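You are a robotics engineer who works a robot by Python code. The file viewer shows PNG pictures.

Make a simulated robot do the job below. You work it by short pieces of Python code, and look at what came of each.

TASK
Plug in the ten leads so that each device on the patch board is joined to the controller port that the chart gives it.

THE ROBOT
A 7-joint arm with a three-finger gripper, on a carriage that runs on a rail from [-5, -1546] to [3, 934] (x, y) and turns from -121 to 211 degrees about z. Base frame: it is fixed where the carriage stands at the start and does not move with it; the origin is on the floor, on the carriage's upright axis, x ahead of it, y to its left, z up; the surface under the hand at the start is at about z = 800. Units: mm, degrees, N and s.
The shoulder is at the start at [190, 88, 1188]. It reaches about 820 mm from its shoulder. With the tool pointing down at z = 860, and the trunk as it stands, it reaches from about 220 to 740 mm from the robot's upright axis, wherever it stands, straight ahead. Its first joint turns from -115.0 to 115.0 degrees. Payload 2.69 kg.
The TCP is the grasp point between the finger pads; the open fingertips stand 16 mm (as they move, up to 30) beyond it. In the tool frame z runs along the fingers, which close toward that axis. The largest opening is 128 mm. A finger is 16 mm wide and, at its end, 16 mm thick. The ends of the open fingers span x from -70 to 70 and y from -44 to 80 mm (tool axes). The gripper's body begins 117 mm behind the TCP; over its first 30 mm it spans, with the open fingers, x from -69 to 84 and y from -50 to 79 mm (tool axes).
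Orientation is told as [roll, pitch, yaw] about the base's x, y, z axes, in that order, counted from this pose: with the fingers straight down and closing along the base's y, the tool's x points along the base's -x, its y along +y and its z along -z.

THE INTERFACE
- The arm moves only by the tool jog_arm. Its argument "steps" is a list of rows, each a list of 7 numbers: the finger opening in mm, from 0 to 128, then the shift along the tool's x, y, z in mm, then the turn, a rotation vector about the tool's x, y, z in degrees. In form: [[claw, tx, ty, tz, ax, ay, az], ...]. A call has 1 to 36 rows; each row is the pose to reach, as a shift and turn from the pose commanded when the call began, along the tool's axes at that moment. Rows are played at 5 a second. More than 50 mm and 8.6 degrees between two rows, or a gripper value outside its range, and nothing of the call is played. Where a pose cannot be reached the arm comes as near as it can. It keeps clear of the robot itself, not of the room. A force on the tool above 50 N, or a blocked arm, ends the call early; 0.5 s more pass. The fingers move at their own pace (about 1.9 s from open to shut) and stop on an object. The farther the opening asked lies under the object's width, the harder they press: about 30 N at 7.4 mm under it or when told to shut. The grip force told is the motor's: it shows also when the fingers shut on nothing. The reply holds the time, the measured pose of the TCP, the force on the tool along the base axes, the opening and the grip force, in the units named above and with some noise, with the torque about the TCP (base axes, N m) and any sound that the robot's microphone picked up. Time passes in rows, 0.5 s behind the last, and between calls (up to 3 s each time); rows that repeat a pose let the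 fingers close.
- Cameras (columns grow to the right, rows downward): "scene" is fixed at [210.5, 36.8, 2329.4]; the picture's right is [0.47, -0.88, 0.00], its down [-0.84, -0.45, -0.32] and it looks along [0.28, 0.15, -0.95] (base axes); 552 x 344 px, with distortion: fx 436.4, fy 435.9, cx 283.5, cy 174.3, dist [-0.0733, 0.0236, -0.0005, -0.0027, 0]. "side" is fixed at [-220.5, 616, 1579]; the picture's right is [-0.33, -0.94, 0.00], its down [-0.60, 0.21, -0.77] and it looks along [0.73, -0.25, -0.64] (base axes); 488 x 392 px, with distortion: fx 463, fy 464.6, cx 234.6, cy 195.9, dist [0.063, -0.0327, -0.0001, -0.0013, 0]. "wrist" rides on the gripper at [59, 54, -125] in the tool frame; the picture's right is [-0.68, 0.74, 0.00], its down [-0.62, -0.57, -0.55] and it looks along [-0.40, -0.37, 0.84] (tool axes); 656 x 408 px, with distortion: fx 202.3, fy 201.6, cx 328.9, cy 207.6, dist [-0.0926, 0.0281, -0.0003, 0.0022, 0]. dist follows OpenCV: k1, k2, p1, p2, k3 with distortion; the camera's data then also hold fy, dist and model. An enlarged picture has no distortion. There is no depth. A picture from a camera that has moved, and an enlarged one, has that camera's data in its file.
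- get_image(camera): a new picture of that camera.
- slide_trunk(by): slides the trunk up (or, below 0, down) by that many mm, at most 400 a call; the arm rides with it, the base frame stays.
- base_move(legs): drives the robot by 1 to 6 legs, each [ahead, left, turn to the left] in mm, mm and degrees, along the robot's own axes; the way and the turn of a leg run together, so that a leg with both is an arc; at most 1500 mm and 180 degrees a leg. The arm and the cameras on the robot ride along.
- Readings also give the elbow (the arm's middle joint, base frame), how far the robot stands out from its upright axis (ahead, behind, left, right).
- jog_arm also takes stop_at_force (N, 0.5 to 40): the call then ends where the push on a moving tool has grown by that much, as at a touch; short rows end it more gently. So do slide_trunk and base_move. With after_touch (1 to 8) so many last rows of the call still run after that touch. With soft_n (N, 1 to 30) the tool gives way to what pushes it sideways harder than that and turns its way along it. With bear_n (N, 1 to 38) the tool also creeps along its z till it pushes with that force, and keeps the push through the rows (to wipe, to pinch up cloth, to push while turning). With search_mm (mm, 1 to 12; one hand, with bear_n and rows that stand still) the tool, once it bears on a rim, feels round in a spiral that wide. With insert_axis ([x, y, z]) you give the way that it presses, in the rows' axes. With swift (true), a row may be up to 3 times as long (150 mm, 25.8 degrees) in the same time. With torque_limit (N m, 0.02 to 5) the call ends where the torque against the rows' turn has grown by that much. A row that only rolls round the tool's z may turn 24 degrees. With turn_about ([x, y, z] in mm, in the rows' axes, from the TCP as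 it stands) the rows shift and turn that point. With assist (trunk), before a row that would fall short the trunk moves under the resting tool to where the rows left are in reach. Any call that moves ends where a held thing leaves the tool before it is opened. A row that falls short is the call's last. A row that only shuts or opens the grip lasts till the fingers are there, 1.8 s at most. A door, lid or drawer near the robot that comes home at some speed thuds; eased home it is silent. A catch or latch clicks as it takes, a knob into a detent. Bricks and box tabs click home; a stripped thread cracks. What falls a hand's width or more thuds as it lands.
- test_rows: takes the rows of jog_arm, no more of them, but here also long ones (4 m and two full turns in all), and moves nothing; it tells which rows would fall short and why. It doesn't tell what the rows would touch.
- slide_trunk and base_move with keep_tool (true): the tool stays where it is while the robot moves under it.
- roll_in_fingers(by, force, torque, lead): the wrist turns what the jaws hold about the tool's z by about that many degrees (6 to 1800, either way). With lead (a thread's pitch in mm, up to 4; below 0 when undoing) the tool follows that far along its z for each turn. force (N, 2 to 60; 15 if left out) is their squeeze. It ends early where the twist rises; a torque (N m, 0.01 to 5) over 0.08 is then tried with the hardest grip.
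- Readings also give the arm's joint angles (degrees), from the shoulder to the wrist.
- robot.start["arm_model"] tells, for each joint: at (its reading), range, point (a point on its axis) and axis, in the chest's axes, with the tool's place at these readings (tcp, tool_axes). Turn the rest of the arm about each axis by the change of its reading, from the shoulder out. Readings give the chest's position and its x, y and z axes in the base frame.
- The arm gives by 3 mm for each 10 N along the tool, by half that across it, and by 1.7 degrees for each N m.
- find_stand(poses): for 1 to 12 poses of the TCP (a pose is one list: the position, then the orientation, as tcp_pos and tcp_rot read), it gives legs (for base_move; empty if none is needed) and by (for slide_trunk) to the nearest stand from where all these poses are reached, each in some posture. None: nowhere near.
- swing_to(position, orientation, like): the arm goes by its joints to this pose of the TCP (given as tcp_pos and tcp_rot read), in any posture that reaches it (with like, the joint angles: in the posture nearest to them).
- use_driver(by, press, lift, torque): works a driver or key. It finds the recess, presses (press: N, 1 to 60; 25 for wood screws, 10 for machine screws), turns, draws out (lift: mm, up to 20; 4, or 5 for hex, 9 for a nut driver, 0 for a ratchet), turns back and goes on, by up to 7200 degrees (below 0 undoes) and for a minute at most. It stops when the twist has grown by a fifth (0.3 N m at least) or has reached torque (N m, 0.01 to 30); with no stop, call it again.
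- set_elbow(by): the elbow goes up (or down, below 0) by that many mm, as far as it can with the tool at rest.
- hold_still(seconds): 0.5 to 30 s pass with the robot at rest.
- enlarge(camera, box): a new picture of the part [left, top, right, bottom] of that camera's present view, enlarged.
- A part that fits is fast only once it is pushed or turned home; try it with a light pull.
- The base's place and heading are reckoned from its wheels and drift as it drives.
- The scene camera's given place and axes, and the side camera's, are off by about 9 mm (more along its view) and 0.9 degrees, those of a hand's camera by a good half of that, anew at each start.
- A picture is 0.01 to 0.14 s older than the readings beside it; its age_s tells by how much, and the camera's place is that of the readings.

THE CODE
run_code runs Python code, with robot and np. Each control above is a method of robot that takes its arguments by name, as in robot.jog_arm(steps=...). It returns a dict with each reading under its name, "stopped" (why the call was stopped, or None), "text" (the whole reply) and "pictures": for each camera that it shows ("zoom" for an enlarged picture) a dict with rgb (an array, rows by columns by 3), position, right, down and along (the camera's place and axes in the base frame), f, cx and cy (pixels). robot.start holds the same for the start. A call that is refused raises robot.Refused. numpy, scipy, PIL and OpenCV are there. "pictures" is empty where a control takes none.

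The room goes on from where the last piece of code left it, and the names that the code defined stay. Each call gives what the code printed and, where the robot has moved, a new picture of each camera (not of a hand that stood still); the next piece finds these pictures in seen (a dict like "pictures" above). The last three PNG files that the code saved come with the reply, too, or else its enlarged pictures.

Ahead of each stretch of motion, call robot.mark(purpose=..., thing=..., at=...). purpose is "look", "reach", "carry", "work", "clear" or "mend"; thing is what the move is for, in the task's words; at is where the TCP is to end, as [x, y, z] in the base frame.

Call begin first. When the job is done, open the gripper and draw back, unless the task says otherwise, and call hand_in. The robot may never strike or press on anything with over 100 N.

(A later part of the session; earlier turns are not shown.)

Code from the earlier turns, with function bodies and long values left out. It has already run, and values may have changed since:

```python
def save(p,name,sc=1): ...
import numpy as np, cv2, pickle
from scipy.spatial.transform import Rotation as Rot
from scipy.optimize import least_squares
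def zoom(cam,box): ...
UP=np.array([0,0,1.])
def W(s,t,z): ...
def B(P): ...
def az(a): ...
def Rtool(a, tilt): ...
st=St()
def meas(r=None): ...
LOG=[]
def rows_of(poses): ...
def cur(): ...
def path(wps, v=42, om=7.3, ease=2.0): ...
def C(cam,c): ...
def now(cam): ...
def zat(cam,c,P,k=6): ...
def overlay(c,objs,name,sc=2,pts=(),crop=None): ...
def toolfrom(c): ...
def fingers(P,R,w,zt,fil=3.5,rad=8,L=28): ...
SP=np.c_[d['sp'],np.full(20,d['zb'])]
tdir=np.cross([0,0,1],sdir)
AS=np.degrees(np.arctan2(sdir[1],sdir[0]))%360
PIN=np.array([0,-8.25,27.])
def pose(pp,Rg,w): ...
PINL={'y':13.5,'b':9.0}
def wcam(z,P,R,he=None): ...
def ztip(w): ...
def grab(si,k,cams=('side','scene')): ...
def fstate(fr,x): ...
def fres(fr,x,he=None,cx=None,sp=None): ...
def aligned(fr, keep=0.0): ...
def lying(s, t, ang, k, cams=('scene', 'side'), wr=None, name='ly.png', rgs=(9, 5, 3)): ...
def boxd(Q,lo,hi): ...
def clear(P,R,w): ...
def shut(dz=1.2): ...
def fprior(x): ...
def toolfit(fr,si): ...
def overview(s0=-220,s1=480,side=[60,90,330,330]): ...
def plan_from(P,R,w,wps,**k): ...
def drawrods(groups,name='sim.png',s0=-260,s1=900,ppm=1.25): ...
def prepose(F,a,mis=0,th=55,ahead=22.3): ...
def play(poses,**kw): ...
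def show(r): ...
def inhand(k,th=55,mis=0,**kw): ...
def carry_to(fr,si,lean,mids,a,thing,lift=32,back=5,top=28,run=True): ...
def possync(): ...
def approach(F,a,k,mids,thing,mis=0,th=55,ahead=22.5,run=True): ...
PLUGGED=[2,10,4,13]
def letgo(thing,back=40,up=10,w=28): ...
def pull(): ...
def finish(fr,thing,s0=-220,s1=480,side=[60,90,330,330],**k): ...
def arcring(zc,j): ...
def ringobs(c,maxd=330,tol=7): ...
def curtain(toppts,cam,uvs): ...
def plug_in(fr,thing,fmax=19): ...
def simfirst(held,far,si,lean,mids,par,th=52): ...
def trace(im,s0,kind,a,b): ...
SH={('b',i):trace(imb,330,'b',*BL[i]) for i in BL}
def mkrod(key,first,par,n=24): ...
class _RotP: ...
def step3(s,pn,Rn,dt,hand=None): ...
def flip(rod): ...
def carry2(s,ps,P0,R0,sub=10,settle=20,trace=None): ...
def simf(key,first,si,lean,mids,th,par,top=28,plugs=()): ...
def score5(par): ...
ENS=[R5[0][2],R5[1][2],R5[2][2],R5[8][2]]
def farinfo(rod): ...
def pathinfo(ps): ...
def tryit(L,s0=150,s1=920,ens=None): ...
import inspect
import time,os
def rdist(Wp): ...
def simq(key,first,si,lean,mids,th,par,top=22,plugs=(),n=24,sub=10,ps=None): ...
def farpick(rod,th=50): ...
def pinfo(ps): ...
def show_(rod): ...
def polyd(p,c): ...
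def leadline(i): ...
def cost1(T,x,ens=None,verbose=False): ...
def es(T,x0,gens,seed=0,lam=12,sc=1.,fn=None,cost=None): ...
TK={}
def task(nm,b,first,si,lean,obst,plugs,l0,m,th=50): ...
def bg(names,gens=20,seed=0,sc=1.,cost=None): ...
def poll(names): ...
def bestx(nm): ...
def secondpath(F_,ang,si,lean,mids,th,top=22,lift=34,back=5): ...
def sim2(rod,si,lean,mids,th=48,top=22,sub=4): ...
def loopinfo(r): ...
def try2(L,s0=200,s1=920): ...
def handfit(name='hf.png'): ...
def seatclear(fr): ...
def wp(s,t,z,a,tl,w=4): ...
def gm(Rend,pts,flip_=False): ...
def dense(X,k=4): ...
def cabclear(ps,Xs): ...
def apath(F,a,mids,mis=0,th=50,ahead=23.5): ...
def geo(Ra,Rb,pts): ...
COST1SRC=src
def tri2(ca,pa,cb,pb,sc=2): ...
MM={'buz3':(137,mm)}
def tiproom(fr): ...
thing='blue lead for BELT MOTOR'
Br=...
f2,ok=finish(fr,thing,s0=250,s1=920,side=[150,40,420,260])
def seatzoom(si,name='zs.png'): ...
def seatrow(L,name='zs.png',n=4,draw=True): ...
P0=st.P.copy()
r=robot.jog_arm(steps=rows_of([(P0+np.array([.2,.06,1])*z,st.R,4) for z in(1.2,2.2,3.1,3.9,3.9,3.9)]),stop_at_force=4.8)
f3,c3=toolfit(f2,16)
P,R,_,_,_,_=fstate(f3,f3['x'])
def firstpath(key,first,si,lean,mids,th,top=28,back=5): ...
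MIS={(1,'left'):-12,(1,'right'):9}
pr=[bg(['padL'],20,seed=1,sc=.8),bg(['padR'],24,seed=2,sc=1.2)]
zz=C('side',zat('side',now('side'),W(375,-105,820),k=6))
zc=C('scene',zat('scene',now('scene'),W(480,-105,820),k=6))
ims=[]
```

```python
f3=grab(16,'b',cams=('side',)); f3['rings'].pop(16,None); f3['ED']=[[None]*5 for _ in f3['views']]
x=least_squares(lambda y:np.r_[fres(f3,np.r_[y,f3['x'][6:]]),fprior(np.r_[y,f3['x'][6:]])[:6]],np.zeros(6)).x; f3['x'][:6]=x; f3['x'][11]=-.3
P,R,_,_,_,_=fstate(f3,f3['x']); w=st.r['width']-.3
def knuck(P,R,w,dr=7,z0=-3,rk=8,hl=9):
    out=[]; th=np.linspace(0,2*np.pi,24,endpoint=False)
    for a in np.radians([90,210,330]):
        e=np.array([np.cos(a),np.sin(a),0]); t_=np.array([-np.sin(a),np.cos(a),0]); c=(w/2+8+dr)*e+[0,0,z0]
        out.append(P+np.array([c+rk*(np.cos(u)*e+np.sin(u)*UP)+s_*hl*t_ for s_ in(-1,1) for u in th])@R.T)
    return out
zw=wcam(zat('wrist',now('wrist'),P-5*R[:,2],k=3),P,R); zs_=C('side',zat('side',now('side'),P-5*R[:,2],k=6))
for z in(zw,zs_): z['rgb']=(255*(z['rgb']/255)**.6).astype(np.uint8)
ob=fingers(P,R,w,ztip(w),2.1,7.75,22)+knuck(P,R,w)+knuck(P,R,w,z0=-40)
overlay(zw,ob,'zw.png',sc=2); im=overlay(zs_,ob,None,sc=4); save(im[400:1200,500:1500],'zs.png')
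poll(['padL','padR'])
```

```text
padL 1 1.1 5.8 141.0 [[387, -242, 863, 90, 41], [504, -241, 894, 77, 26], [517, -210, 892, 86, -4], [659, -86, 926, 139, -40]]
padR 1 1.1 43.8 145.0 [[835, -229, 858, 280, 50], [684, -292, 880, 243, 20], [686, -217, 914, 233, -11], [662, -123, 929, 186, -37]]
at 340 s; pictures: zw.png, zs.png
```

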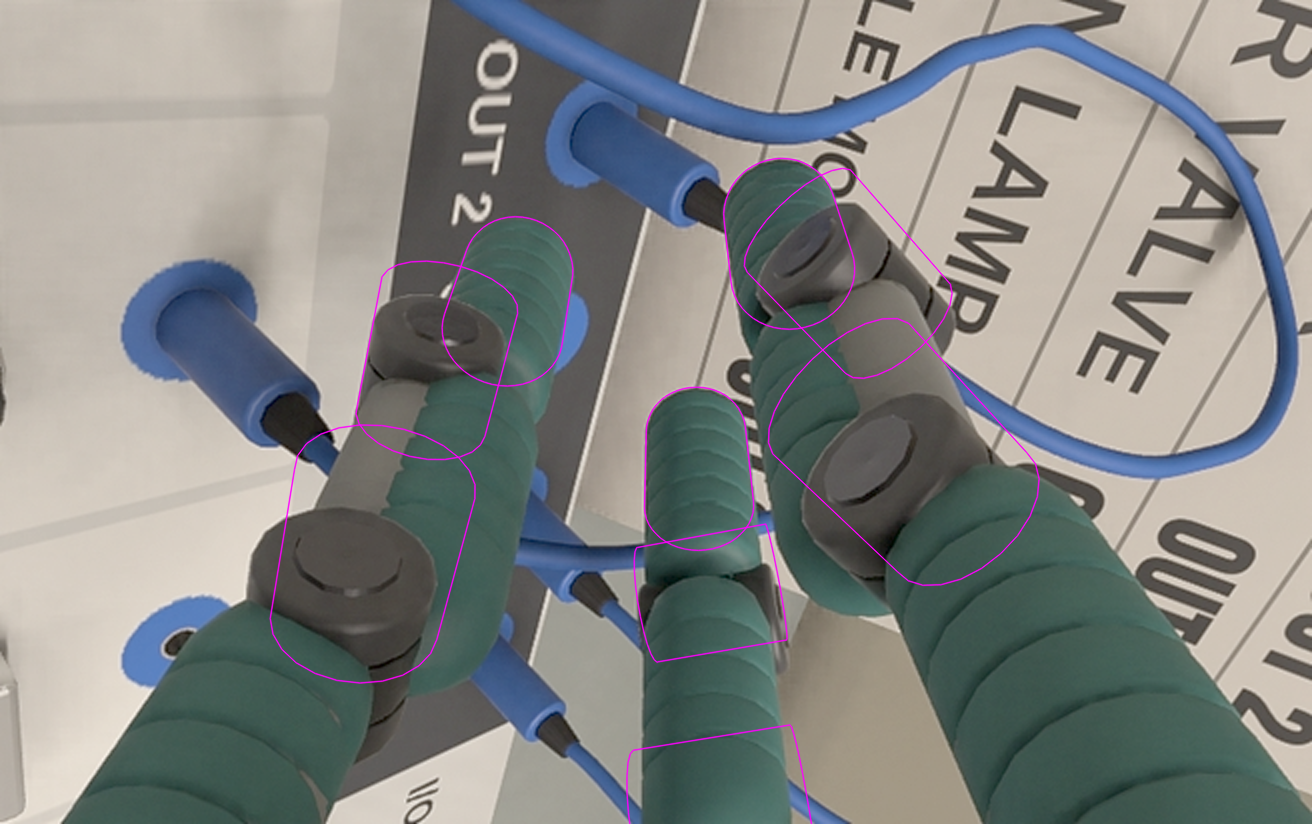

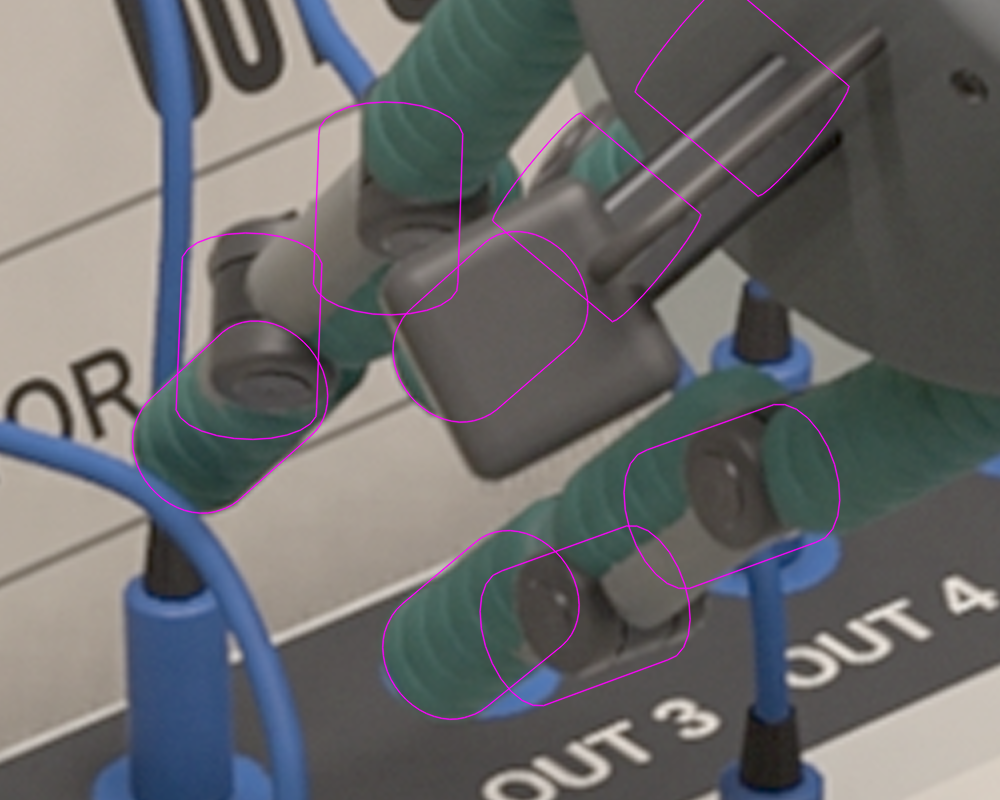

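```python
for p_ in pr: p_.join(140)
poll(['padL','padR']); G_=[]
for nm in('padL','padR'): G_.append(cost1(dict(TK[nm],cut=1e9),bestx(nm),verbose=True))
drawrods(G_,s0=300,s1=920,ppm=1.3)
F1,a1=W(352.3,-120.7,807),110.3
for th in(47,50,53):
    for mis in(-8,-10,-12,-14):
        Rp,G,pre=prepose(F1,a1,mis,th,23.8); P,R,_=pose(G,Rp,23)
        K=B(np.vstack(knuck(P,R,23,7,-7,6.5,8)+knuck(P,R,23,7,-48,7,8.5)+fingers(P,R,23,ztip(23),2.1,7.75,30))); print(th,mis,round(boxd(K,[-41,-90.5,0],[696,99,845.3]).min(),1),rdist(P-280*R[:,2]).round(0),end=' | ')
    print()
```

```text
padL 19 0.6 5.2 139.0 [[404, -211, 868, 92, 28], [439, -255, 911, 100, 17], [496, -199, 901, 87, -9], [628, -117, 919, 120, -35]]
padR 17 0.29 30.2 149.0 [[830, -233, 867, 282, 47], [674, -316, 876, 246, 13], [665, -205, 907, 233, -11], [660, -92, 926, 188, -34]]
rows 24 d 494 clear 19 ['(828,-99,809) 31° d449 c42', '(824,-101,809) 32° d444 c43', '(810,-111,809) 26° d442 c35', '(818,-112,809) 31° d433 c47'] [0. 0. 0. 0.]
rows 33 d 506 clear 15 ['(346,-164,809) -171° d533 c25', '(376,-154,809) 177° d511 c31', '(386,-116,808) 154° d452 c14', '(396,-128,808) 169° d513 c13'] [30.9 14.3  0.  15.7]
47 -8 0.5 [510.] | 47 -10 1.5 [503.] | 47 -12 2.6 [496.] | 47 -14 3.6 [489.] | 
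50 -8 0.6 [516.] | 50 -10 1.7 [508.] | 50 -12 2.8 [501.] | 50 -14 3.9 [493.] | 
53 -8 0.8 [522.] | 53 -10 1.8 [514.] | 53 -12 3.0 [506.] | 53 -14 4.1 [498.] |
at 340 s; pictures: sim.png
```

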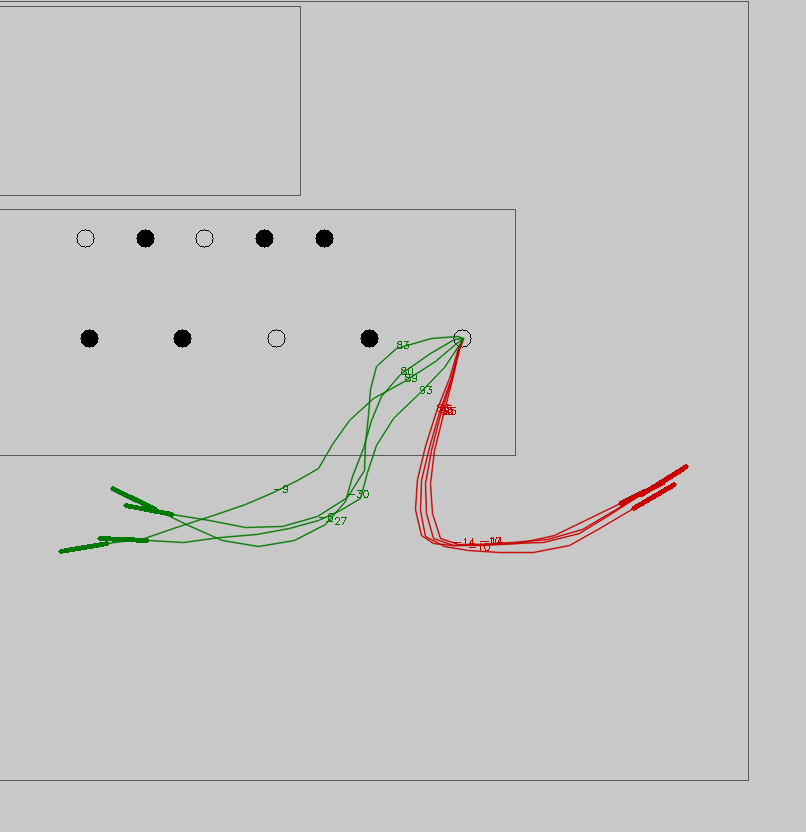

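```python
for p_ in pr:
    if p_.is_alive(): p_.terminate()
for mis in(-13,-6):
    MIS[(1,'left')]=mis
    for lean in(132,139,146,152):
        P,R,_=firstpath(('b',1),'left',9,lean,[tuple(r) for r in bestx('padL')[1:].reshape(-1,5)],50,22)[2][-1]
        print(mis,lean,{k:round(v) for k,v in clear(P,R,16).items()},rdist(P-280*R[:,2]).round(0),cabclear([(P,R,26)],[Br[:,:3]]))
MIS[(1,'left')]=-13
mm=[(404,-211,866,92,32),(448,-245,900,95,17),(515,-195,905,90,-8),(630,-115,919,122,-34)]; MM['padL']=(140,mm)
G_=cost1(dict(TK['padL'],cut=1e9),np.r_[140,np.ravel(mm)],verbose=True)
thing='blue lead for PADDLE MOTOR'
F,a0,_=lying(352,-120.7,180,'b',cams=('side',),name=None); F,a0=F1.copy(),a1
print(B(cur()[0]))
m1=gm(Rtool(a0-13,45),[(402,-45,948,.1),(400,-135,935,.5),(420,-150,895,.87)])
approach(F,a0,'b',m1,thing,mis=-13,th=50,ahead=23.8,run=False)
```

```text
-13 132 {'table': 49, 'board': 4, 'dev': 4, 'chart': 142, 'plugs': 19} [485.] [23]
-13 139 {'table': 49, 'board': 4, 'dev': 5, 'chart': 162, 'plugs': 24} [472.] [27]
-13 146 {'table': 49, 'board': 4, 'dev': 3, 'chart': 176, 'plugs': 29} [462.] [30]
-13 152 {'table': 49, 'board': 4, 'dev': 0, 'chart': 181, 'plugs': 33} [457.] [34]
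-6 132 {'table': 49, 'board': 4, 'dev': 5, 'chart': 133, 'plugs': 19} [506.] [18]
-6 139 {'table': 49, 'board': 4, 'dev': 6, 'chart': 145, 'plugs': 23} [490.] [21]
-6 146 {'table': 49, 'board': 4, 'dev': 3, 'chart': 163, 'plugs': 28} [477.] [24]
-6 152 {'table': 49, 'board': 4, 'dev': 0, 'chart': 176, 'plugs': 33} [469.] [27]
rows 24 d 491 clear 19 ['(883,-71,809) 33° d499 c66', '(891,-72,809) 34° d501 c73', '(840,-107,809) 25° d461 c46', '(836,-108,807) 16° d485 c31'] [29.1 35.1  0.2  1.6]
plug front [ 351.21 -121.14  807.33] heading -179.8 az 109.4 pitch -0.9 [37]
[[414.29  50.1  909.52]]
turn 123.0 about tool z 107.0
21 rows; ik err 0.1 q end [ 6.  6. 73. 51. 17. 98. 52.] min [ -6. -15.  25.  51.   8.  11.  -7.] max [  7.   7.  73. 105.  29.  98.  55.] max step 8.0 {'table': (22, 20), 'board': (3, 20), 'dev': (41, 0), 'chart': (94, 0), 'plugs': (24, 0)}
   grasp ik 0.0 [ 5.  6. 75. 52. 20. 94. 52.] {'table': 2, 'board': 2, 'dev': 46, 'chart': 159, 'plugs': 72}
at 340 s; pictures: scene, wrist, side, 1830_zoom.png
```

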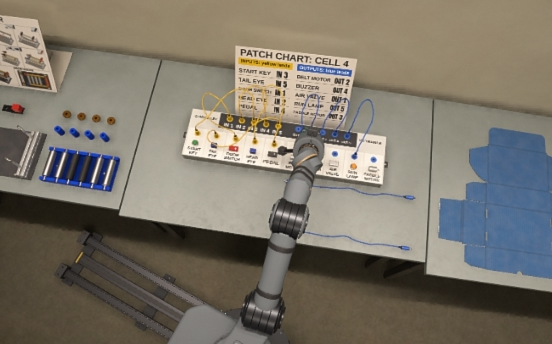

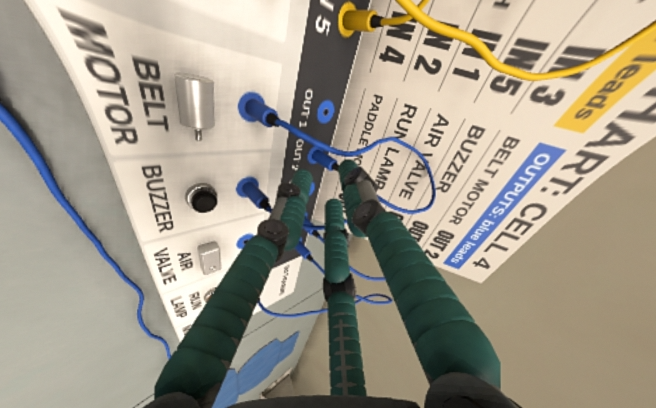

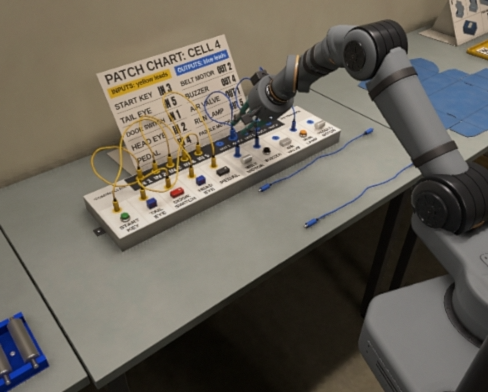

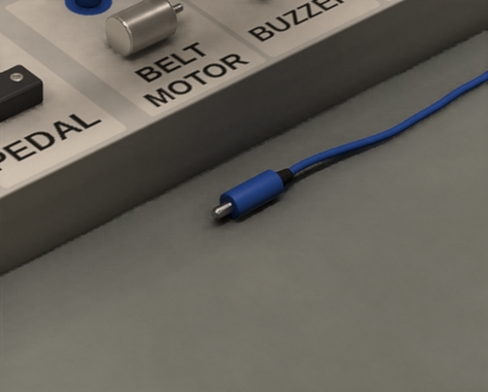

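```python
exec(COST1SRC.replace("max(F_[0]-835,0)/10","max(F_[0]-T.get('smax',835),0)/10"))
ENS2=[dict(ENS[0],mup=.9),ENS[1],dict(ENS[2],mup=1.0,mu=.5),ENS[3],dict(ENS[1],mup=.8,mu=.45)]
_rg=np.random.default_rng(5); JIT=[_rg.standard_normal(21)*np.r_[0,np.tile([7,7,4,3,2.5],4)] for _ in ENS2]
def costr(T,x,verbose=False):
    cs=[cost1(T,x+j*(1 if i else 0),ens=[p]) for i,(j,p) in enumerate(zip(JIT,ENS2))]
    return .6*np.mean(cs)+.4*max(cs)
TK['padA']=dict(TK['padL'],smax=812,dmax=470,x0=np.r_[140,np.ravel([(340,-220,858,95,42),(430,-290,880,85,28),(560,-220,900,88,-3),(640,-105,920,125,-34)])].astype(float))
TK['padB']=dict(TK['padA'],x0=bestx('padL'))
for nm in('padA','padB'): cost1(dict(TK[nm],cut=1e9),TK[nm]['x0'],ens=ENS2,verbose=True)
pr=[bg(['padA'],22,seed=1,sc=.7,cost=costr),bg(['padB'],22,seed=2,sc=.7,cost=costr)]
time.sleep(270); poll(['padA','padB'])
```

```text
rows 26 d 491 clear 19 ['(798,-56,809) 52° d446 c27', '(796,-65,809) 51° d438 c26', '(773,-77,809) -104° d902 c55', '(786,-56,808) -100° d922 c64', '(804,-60,809) 50° d446 c30'] [  0.    0.  315.1 329.9   0. ]
rows 24 d 490 clear 19 ['(853,-83,809) 33° d472 c50', '(830,-98,809) 33° d448 c45', '(823,-100,809) 29° d449 c37', '(819,-113,809) 30° d435 c47', '(858,-82,809) 35° d472 c56'] [15.7  3.3  1.2  0.5 18.5]
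padA 9 0.7 5.6 138.0 [[373, -196, 852, 90, 39], [430, -299, 879, 79, 28], [491, -212, 892, 85, -3], [604, -91, 921, 117, -35]]
padB 10 0.48 5.5 140.0 [[391, -212, 880, 93, 36], [411, -256, 916, 84, 26], [530, -215, 898, 90, -12], [614, -124, 923, 107, -32]]
at 340 s; pictures: none, as the robot has not moved
```

```python
for p_ in pr: p_.join(135)
poll(['padA','padB']); G_=[]
for nm in('padA','padB'): G_.append(cost1(dict(TK[nm],cut=1e9),bestx(nm),ens=ENS2+ENS[::2],verbose=True))
drawrods(G_,s0=300,s1=920,ppm=1.3)
```

```text
padA 21 0.35 5.5 139.0 [[377, -194, 856, 91, 42], [418, -288, 881, 86, 23], [484, -220, 899, 87, -5], [596, -87, 915, 112, -31]]
padB 21 0.44 5.2 139.0 [[382, -176, 887, 89, 38], [403, -241, 916, 85, 25], [500, -195, 908, 95, -9], [612, -118, 920, 116, -31]]
rows 24 d 504 clear 19 ['(811,-94,809) 33° d440 c33', '(795,-109,809) 31° d424 c33', '(791,-108,809) 30° d425 c28', '(798,-110,809) 34° d419 c38', '(815,-93,809) 35° d441 c36', '(796,-108,809) 30° d428 c30', '(790,-111,809) 29° d424 c29'] [0.  0.  0.  0.  0.1 0.  0. ]
rows 23 d 490 clear 19 ['(810,-92,809) 34° d439 c33', '(788,-112,809) 30° d419 c32', '(787,-111,809) 30° d421 c30', '(786,-118,809) 31° d412 c37', '(818,-89,809) 36° d443 c37', '(791,-109,809) 30° d425 c29', '(783,-117,809) 28° d418 c32'] [0.  0.  0.  0.  0.3 0.  0. ]
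at 340 s; pictures: sim.png
```

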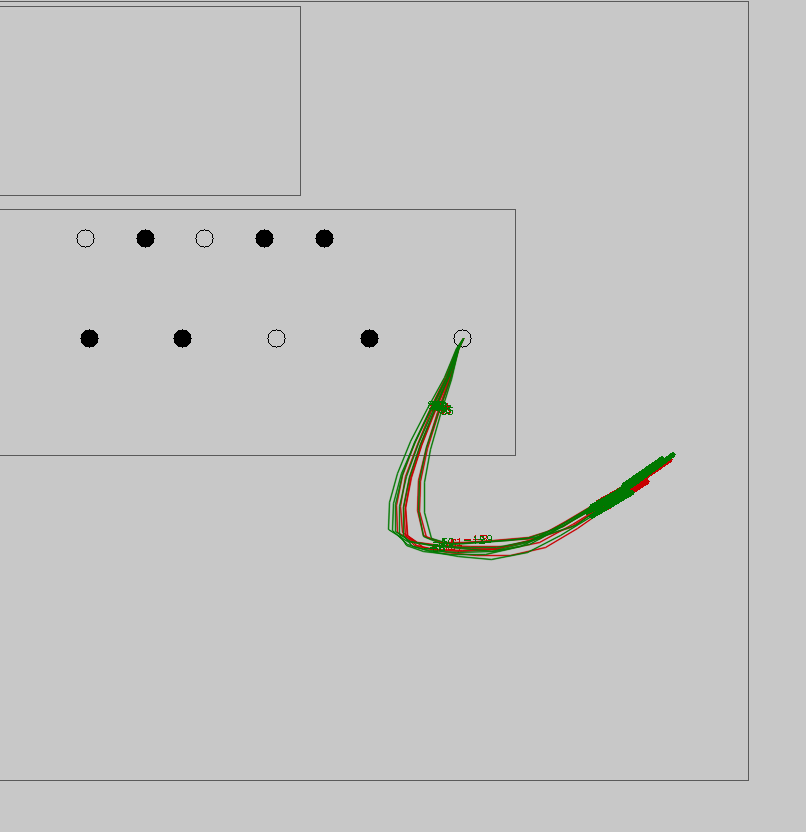

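```python
exec(inspect.getsource(carry_to).replace("run=True):","run=True,shift=0):").replace("pp+[0,0,lift]-back*az(a)","pp+[0,0,lift]-back*az(a)+shift"))
exec(inspect.getsource(approach).replace("run=True):","run=True,off=0):").replace("Rp,G,pre=prepose(F,a,mis,th,ahead)","Rp,G,pre=prepose(F,a,mis,th,ahead); pre=pre+off"))
MM['padL']=(139,[tuple(r) for r in bestx('padB')[1:].reshape(-1,5).round(0)])
m1=gm(Rtool(a0-13,45),[(402,-45,948,.1),(400,-135,935,.5),(418,-155,895,.87)])
res_=approach(F,a0,'b',m1,thing,mis=-13,th=50,ahead=23.8,off=-6*tdir)
zs3=C('side',zoom('side',[185,50,325,162])); zc3=C('scene',zoom('scene',[270,85,390,160]))
```

```text
turn 123.0 about tool z 107.0
21 rows; ik err 0.1 q end [ 6.  7. 72. 55. 18. 96. 51.] min [ -6. -15.  25.  55.   9.  11.  -7.] max [  7.   8.  72. 104.  29.  97.  54.] max step 8.0 {'table': (22, 20), 'board': (9, 20), 'dev': (41, 0), 'chart': (94, 0), 'plugs': (24, 0)}
   grasp ik 0.0 [ 5.  6. 75. 52. 20. 94. 52.] {'table': 2, 'board': 2, 'dev': 46, 'chart': 159, 'plugs': 72}
t 345.1 stop - P [668.2, 176.5, 852.5] F [-0.4, -0.6, 0.3] w 28.0 g 0.1 q [6.0, 6.6, 71.2, 55.6, 18.4, 95.4, 51.1] chest [-1.1, 85.1, 1085.8] []
    err [-0.44  0.28 -0.65] [ 0.04 -0.02 -0.16]
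plug [ 352.07 -121.14  807.23] moved [-0.49  0.07  0.23] az 110.9 pitch 0.1 tool-cmd [-0.25  1.7   0.5 ] [ 0.26 -0.08 -0.27] [56, 24, 27] [122, 56, 33]
at 345 s; pictures: scene, wrist, side, free.png
```

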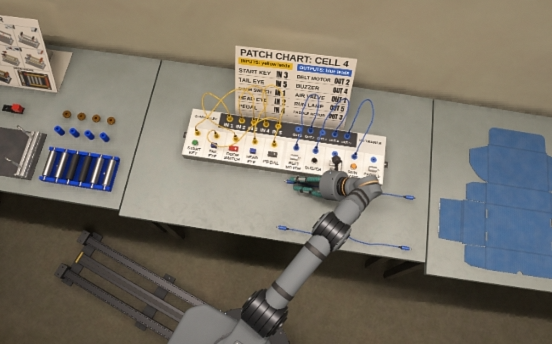

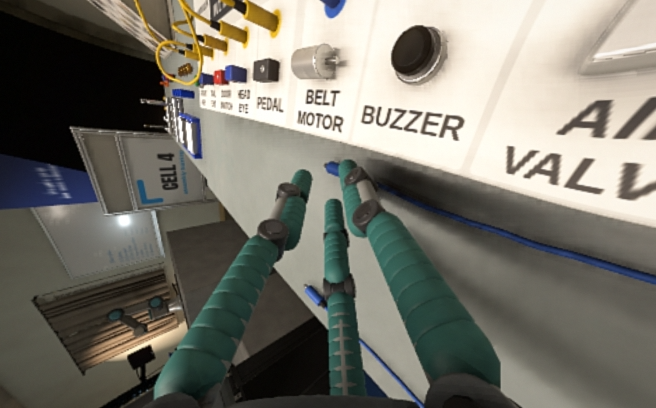

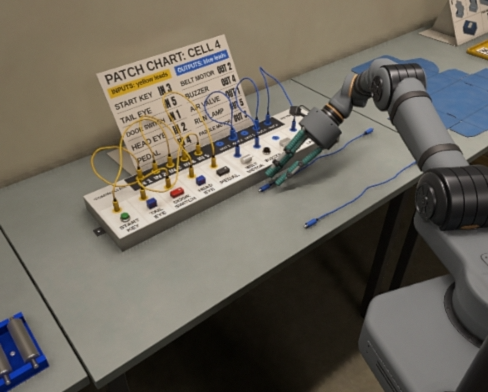

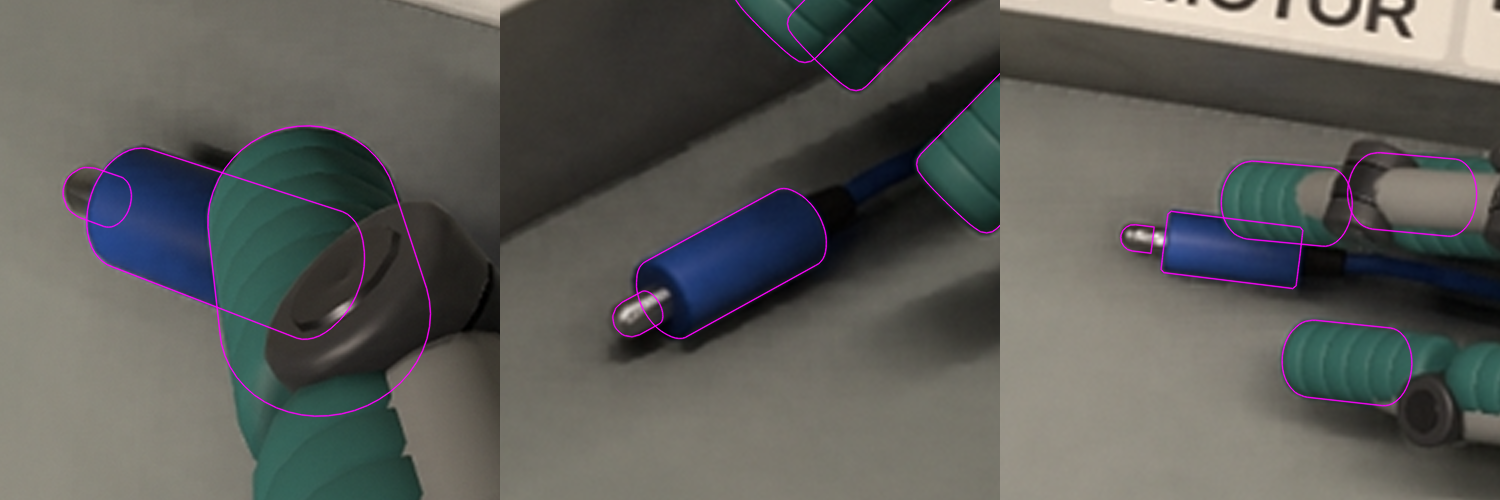

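```python
def wallroom(P,R,w):
    K=B(np.vstack(knuck(P,R,w,7,-7,6.5,8)+knuck(P,R,w,7,-48,7,8.5)+fingers(P,R,w,ztip(w),2.1,7.75,30))); return round(float(boxd(K,[-41,-90.5,0],[696,99,845.3]).min()),1)
F,a0,Rp,dP=res_; G=F-23.8*az(a0); G[2]=F[2]+1.0; G=G-.3*tdir; w1=24
sv=st.P.copy(); st.P=st.P+dP
ps=path([(G+[0,0,14]-9*Rp[:,2]-1*tdir,Rp,25),(G+[0,0,5.5]-1.5*Rp[:,2],Rp,w1)],v=12,ease=1)+[pose(G+[0,0,z],Rp,w1) for z in(3.5,2,1,0,-1,-2,-3,-4)]
wr_=[wallroom(*p_) for p_ in ps]; print(wr_)
fr=None
if min(wr_)>2.5:
    r=robot.jog_arm(steps=rows_of(ps),stop_at_force=3); st.r=r; LOG.append(r); st.w=w1; show(r)
    P1,R1_=toolfrom(now('wrist')); P2,_=meas(); zz=((P1+P2)/2+Rp@PIN)[2]; print('touch at pinch z %.1f, plug axis %.1f'%(zz,F[2]))
    st.P,st.R,_=pose(np.r_[G[:2],zz],Rp,w1)
    if r['stopped'] and zz<F[2]+3.5:
        shut(); fr=inhand('b',50,-13); print(tiproom(fr))
else: st.P=sv
```

```text
[7.1, 4.0, 3.7, 3.4, 3.4, 3.4, 3.4, 3.4, 3.4, 3.4, 3.4]
t 347.7 stop stopped in row 9: the force on the tool changed by as much as was aske P [672.4, 190.1, 832.3] F [0.2, -0.3, 0.8] w 24.2 g 0.1 q [4.9, 6.3, 74.5, 53.4, 20.0, 93.4, 52.0] chest [-1.1, 85.1, 1085.7] []
touch at pinch z 808.7, plug axis 807.2
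t 348.8 stop - P [671.8, 189.2, 830.9] F [0.5, 0.1, 0.8] w 16.9 g 29.8 q [4.9, 6.3, 74.8, 53.0, 20.1, 93.4, 52.0] chest [-1.3, 85.1, 1085.8] []
    err [-0.2  -2.72 -0.3 ] [ 0.04 -0.02 -0.16]
tool-given [-0.1   2.63  0.55 -0.17  0.22  0.04] | in hand: side 0.0 up -0.8 ahead 24.1 pitch 4.7 yaw 8.4 dw -1.6 | rings 0 False med res 0.27 [[43, 13], [10, 13], [17, 0]]
3.644428511539956
at 349 s; pictures: scene, wrist, side, fit.png
```

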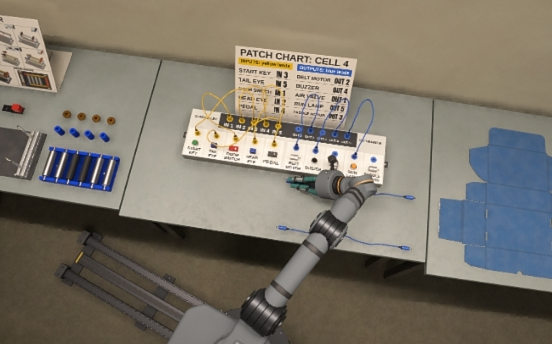

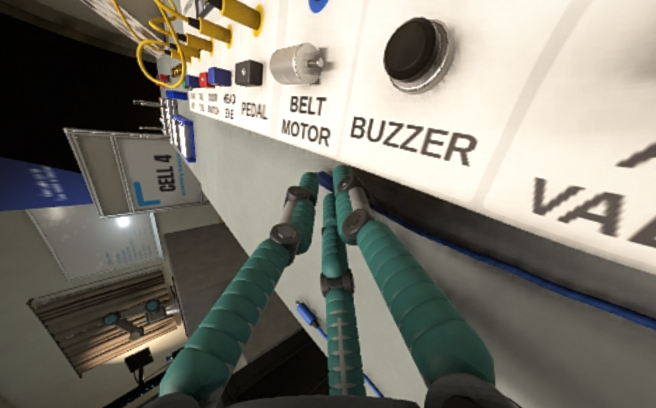

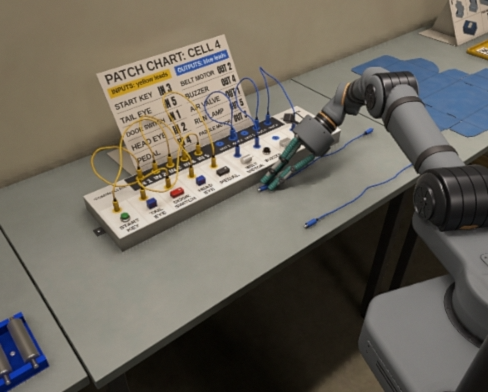

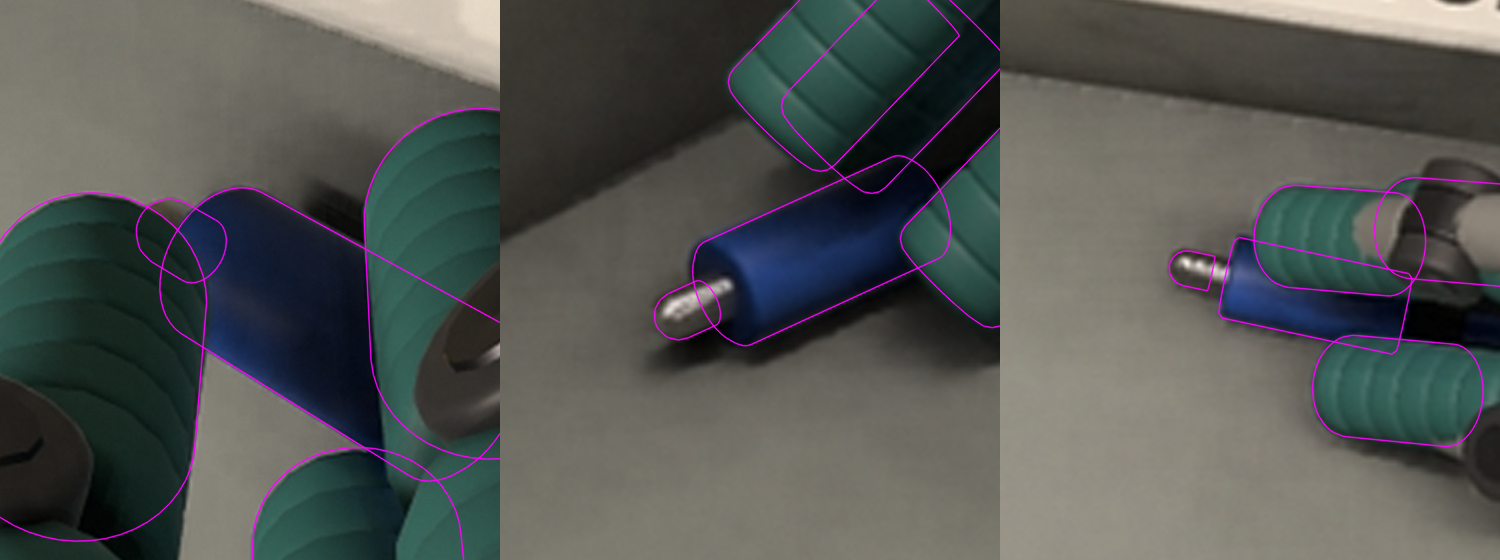

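```python
def press(fr,thing,fmax=19):
    Pa,Ra,h0=aligned(fr); L=PINL[fr['k']]
    robot.mark(purpose='work',thing=thing,at=[round(float(v),1) for v in Pa-[0,0,L]])
    zs=list(np.arange(h0-2.5,3.5,-3))+[min(1.8,h0-.5),0,-2.5]+list(np.arange(-6,-L-22,-3.5))
    r=play([(Pa+[0,0,z]+np.array([-.2,-.03,0])*max(0,-z-7),Ra,4) for z in zs],stop_at_force=fmax)
    if r['stopped']: st.P[:2]=Pa[:2]+np.array([-.2,-.03])*max(0,Pa[2]-st.P[2]-7)
    return 'snap' in r['text']
def pull():
    fz=st.r['force'][2]; P0=st.P.copy()
    r=play([(P0+[0,0,z],st.R,4) for z in(2,3.5,4.6,5.5,6.3,7.1,7.9,8.7,9.5,10.3,11.1,11.9)],stop_at_force=float(np.clip(fz,0,6)+3.0)); st.held=r['stopped'] is not None; return r
st.P[:2]=fstate(fr,fr['x'])[0][:2]; fr1=fr
print(MM['padL'])
fr=carry_to(fr,9,139,MM['padL'][1],a0,thing,top=22,shift=-8*tdir)
if fr: seatclear(fr); print(tiproom(fr))
```

```text
(139, [(np.float64(382.0), np.float64(-176.0), np.float64(887.0), np.float64(89.0), np.float64(38.0)), (np.float64(403.0), np.float64(-241.0), np.float64(916.0), np.float64(85.0), np.float64(25.0)), (np.float64(500.0), np.float64(-195.0), np.float64(908.0), np.float64(95.0), np.float64(-9.0)), (np.float64(612.0), np.float64(-118.0), np.float64(920.0), np.float64(116.0), np.float64(-31.0))])
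20 rows; ik err 0.1 q end [ -7.   9.  60.  60. -48.  34.  93.] min [-13.   6.  25.  54. -52.  34.  53.] max [  5.  21.  73. 106.  21.  93. 100.] max step 19.0 {'table': (14, 0), 'board': (11, 0), 'dev': (15, 19), 'chart': (163, 19), 'plugs': (29, 19)}
   seated: {'table': 49, 'board': 5, 'dev': 5, 'chart': 147, 'plugs': 24}
t 353.3 stop - P [854.2, -4.9, 902.1] F [0.2, -0.6, 0.1] w 16.9 g 29.4 q [-9.5, 12.3, 59.0, 61.4, -48.5, 33.1, 92.8] chest [-1.1, 85.0, 1085.7] []
    err [-1.9  -1.83 -0.01] [-0.22 -0.06  0.24]
tool-given [-1.96  3.71  0.02  0.11 -0.04  0.06] | in hand: side -0.0 up -1.7 ahead 24.5 pitch 5.9 yaw 7.5 dw -1.7 | rings 3 True med res 0.47 [[38, 7], [11, 5], [6, 0]]
tip-socket [-2.77  2.93  9.27] lean deg [-0.2  1.3] | tool-cmd [-3.47  2.65  1.11] [-0.11 -0.17  0.23]
seated {'table': 47.7, 'board': 3.4, 'dev': 6.3, 'chart': 150.0, 'plugs': 25.0} reach [485.]
3.593618041222154
at 353 s; pictures: scene, wrist, side, fit.png
```

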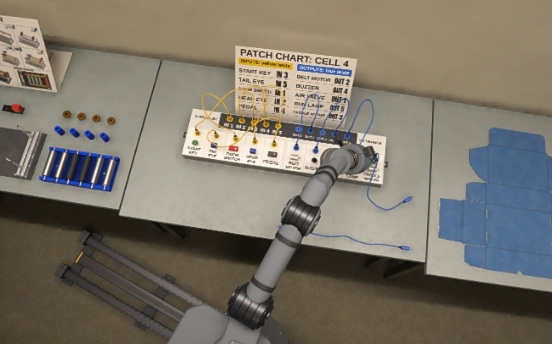

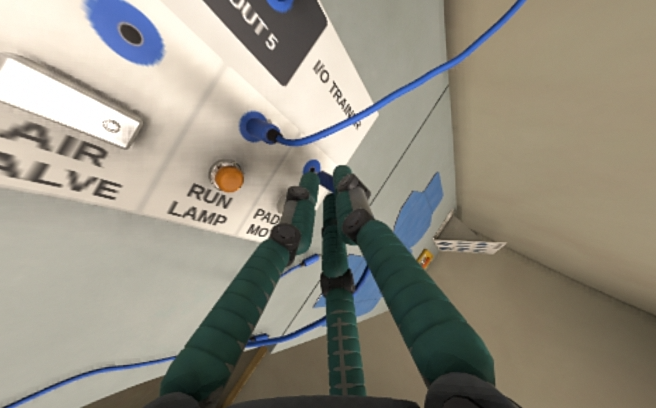

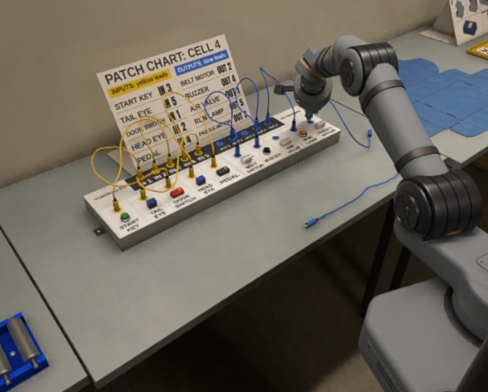

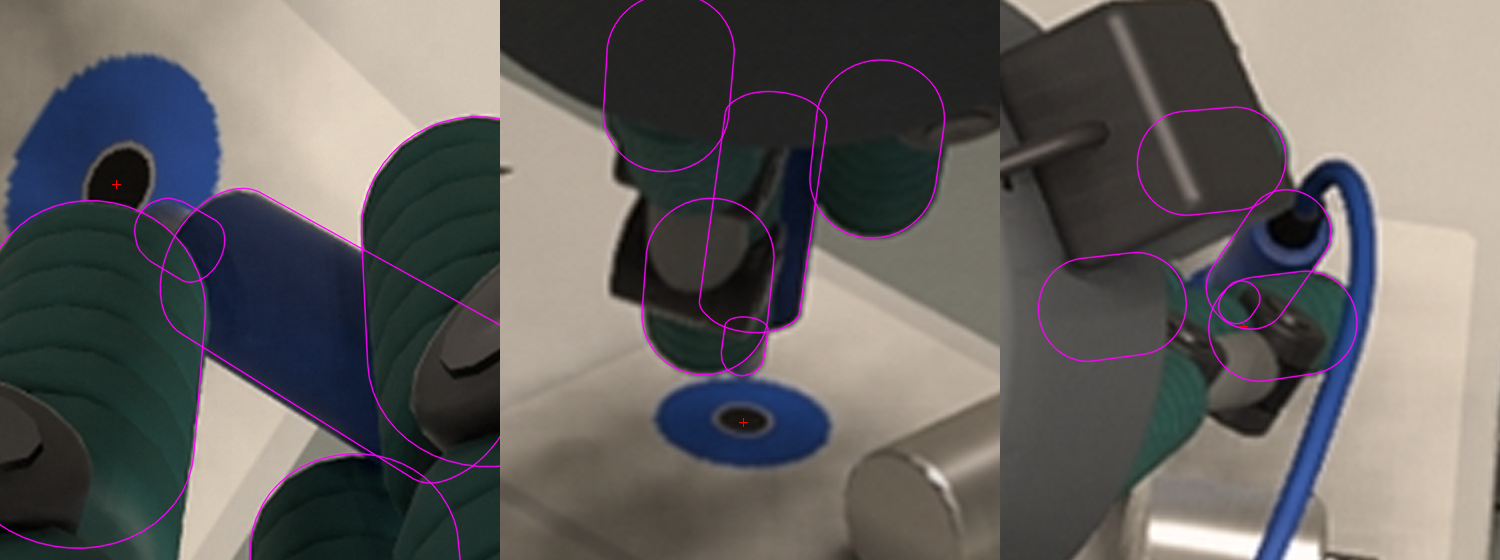

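```python
f2,ok=finish(fr,thing,s0=250,s1=920,side=[150,40,420,260])
```

```text
t 354.1 stop - P [857.2, -5.3, 895.4] F [0.9, 0.4, 0.2] w 16.9 g 29.7 q [-10.5, 13.2, 60.9, 59.9, -51.5, 32.9, 95.1] chest [-1.2, 85.3, 1085.7] []
    err [-1.49 -0.4   0.16] [-0.19 -0.14 -0.01]
tool-given [-1.31  3.05 -0.4   0.2   0.15  0.07] | in hand: side -0.0 up -2.0 ahead 24.7 pitch 5.2 yaw 7.1 dw -1.8 | rings 2 False med res 0.34 [[26, 8], [11, 2], [7, 0]]
tip-socket [ 1.76 -0.01  1.02] lean deg [ 0.64 -0.07] | tool-cmd [-2.27  2.9  -0.39] [ 0.   -0.03  0.16]
t 357.1 stop stopped in row 11: the force on the tool changed by as much as was ask P [855.7, -6.1, 884.0] F [-2.5, -0.1, 3.5] w 16.9 g 29.6 q [-11.6, 14.6, 62.5, 59.8, -53.3, 31.7, 97.3] chest [-0.6, 85.9, 1085.5] ['heard: snap']
    err [ 2.92 -0.45  0.11] [-0.65 -0.84  0.09]
t 359.1 stop stopped in row 7: the force on the tool changed by as much as was aske P [857.5, -5.8, 884.3] F [0.2, 1.0, -3.1] w 16.9 g 30.2 q [-9.4, 12.1, 62.3, 58.5, -49.3, 33.8, 92.4] chest [0.3, 86.1, 1084.5] []
    err [ 0.74 -0.74 -0.86] [0.26 0.45 0.25]
1 rings; tool-cmd [-0.88  1.49 -1.81] pinch over socket [ 0.6  -1.41 22.75] depth if not slipped 11.0
snap True held True
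t 360.6 stop - P [834.1, 5.5, 923.3] F [0.1, -0.3, 0.6] w 27.4 g 0.1 q [-13.8, 16.2, 53.2, 68.8, -52.2, 33.1, 96.3] chest [-0.2, 85.9, 1084.5] []
    err [-0.62 -3.37 -2.2 ] [-0.08  0.04 -0.35]
at 361 s; pictures: scene, wrist, side, a.png, top.png, side.png
```

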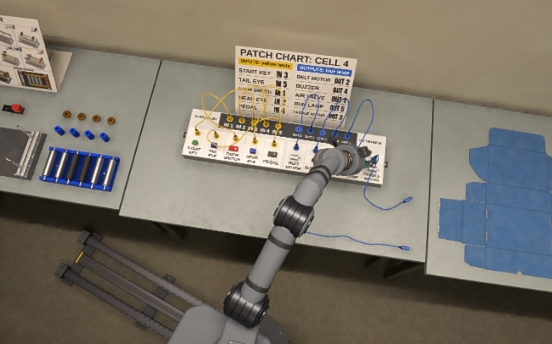

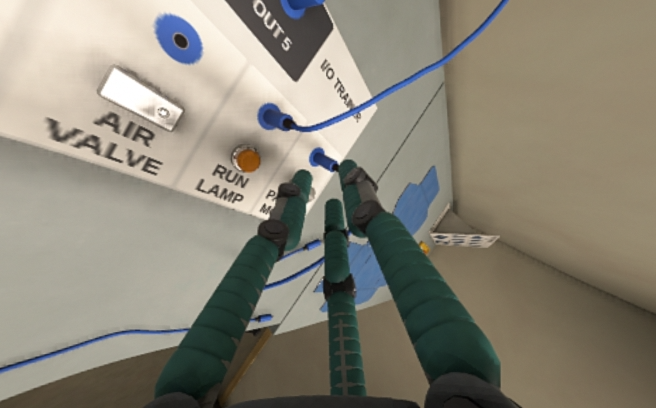

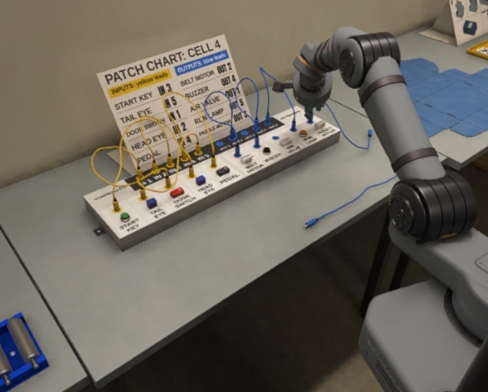

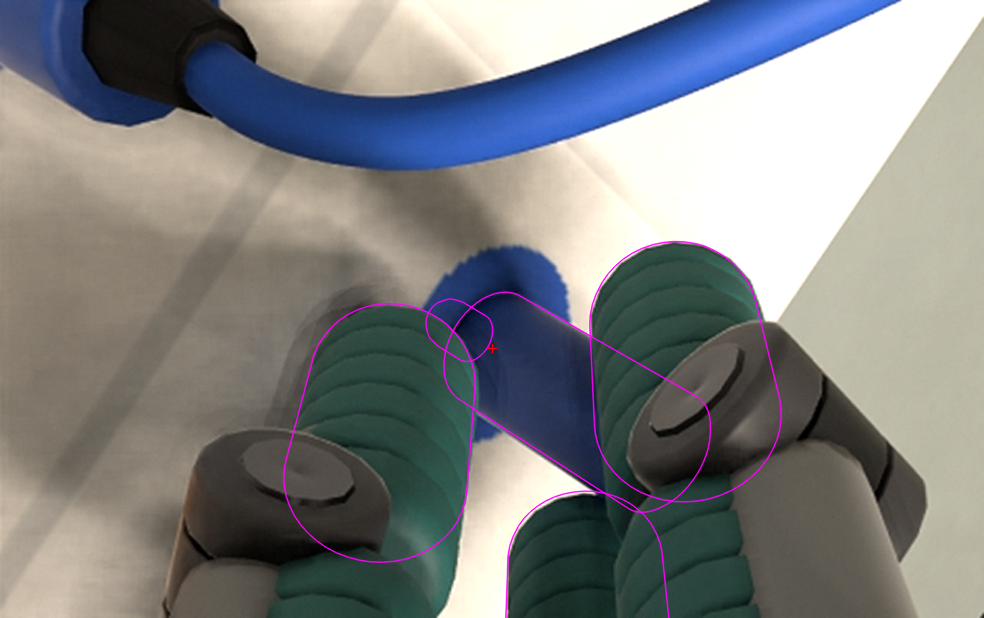

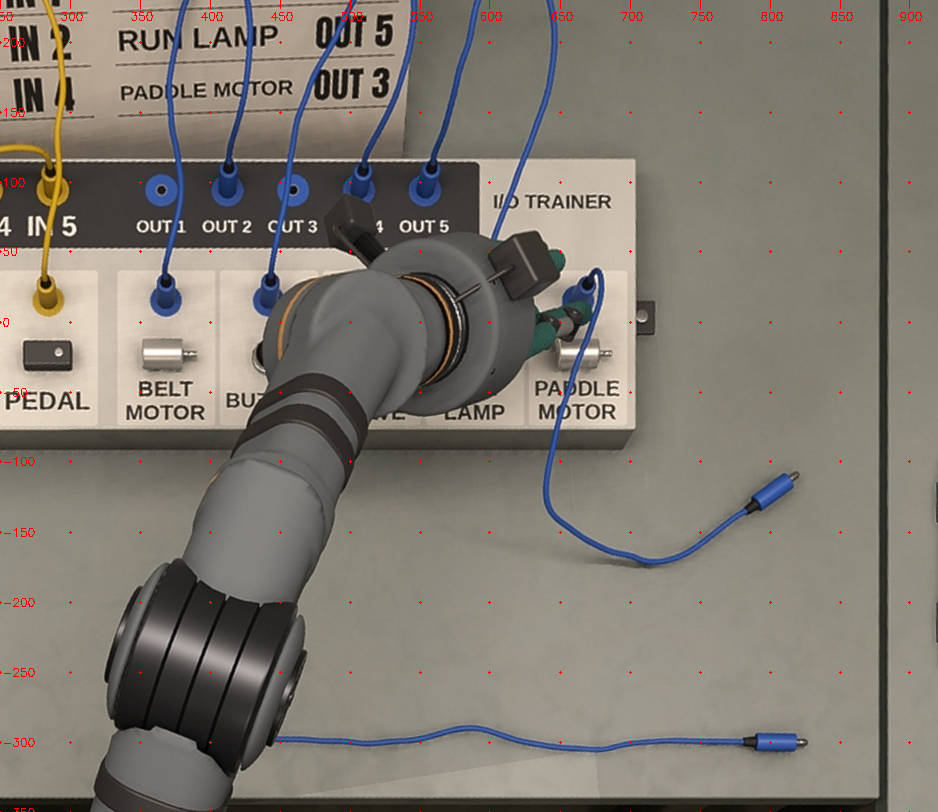

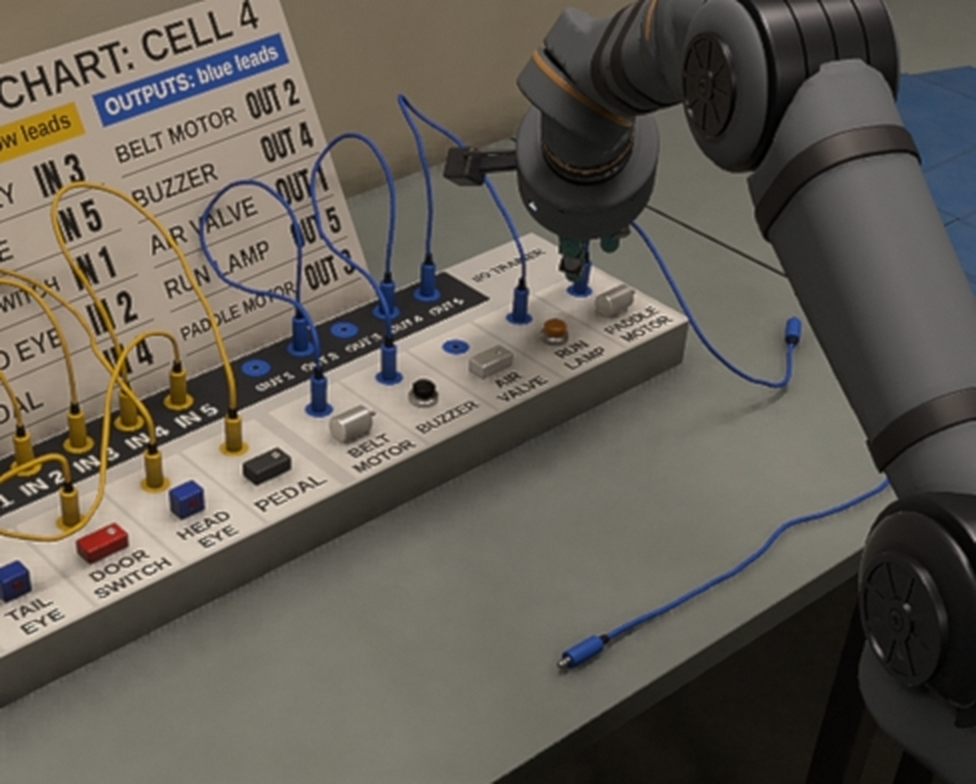

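```python
zs3=C('side',zoom('side',[185,50,325,162])); zc3=C('scene',zoom('scene',[270,85,390,160])); save(zs3,'zs.png',2); save(zc3,'zc.png',2)
```

```text
at 361 s; pictures: zs.png, zc.png
```

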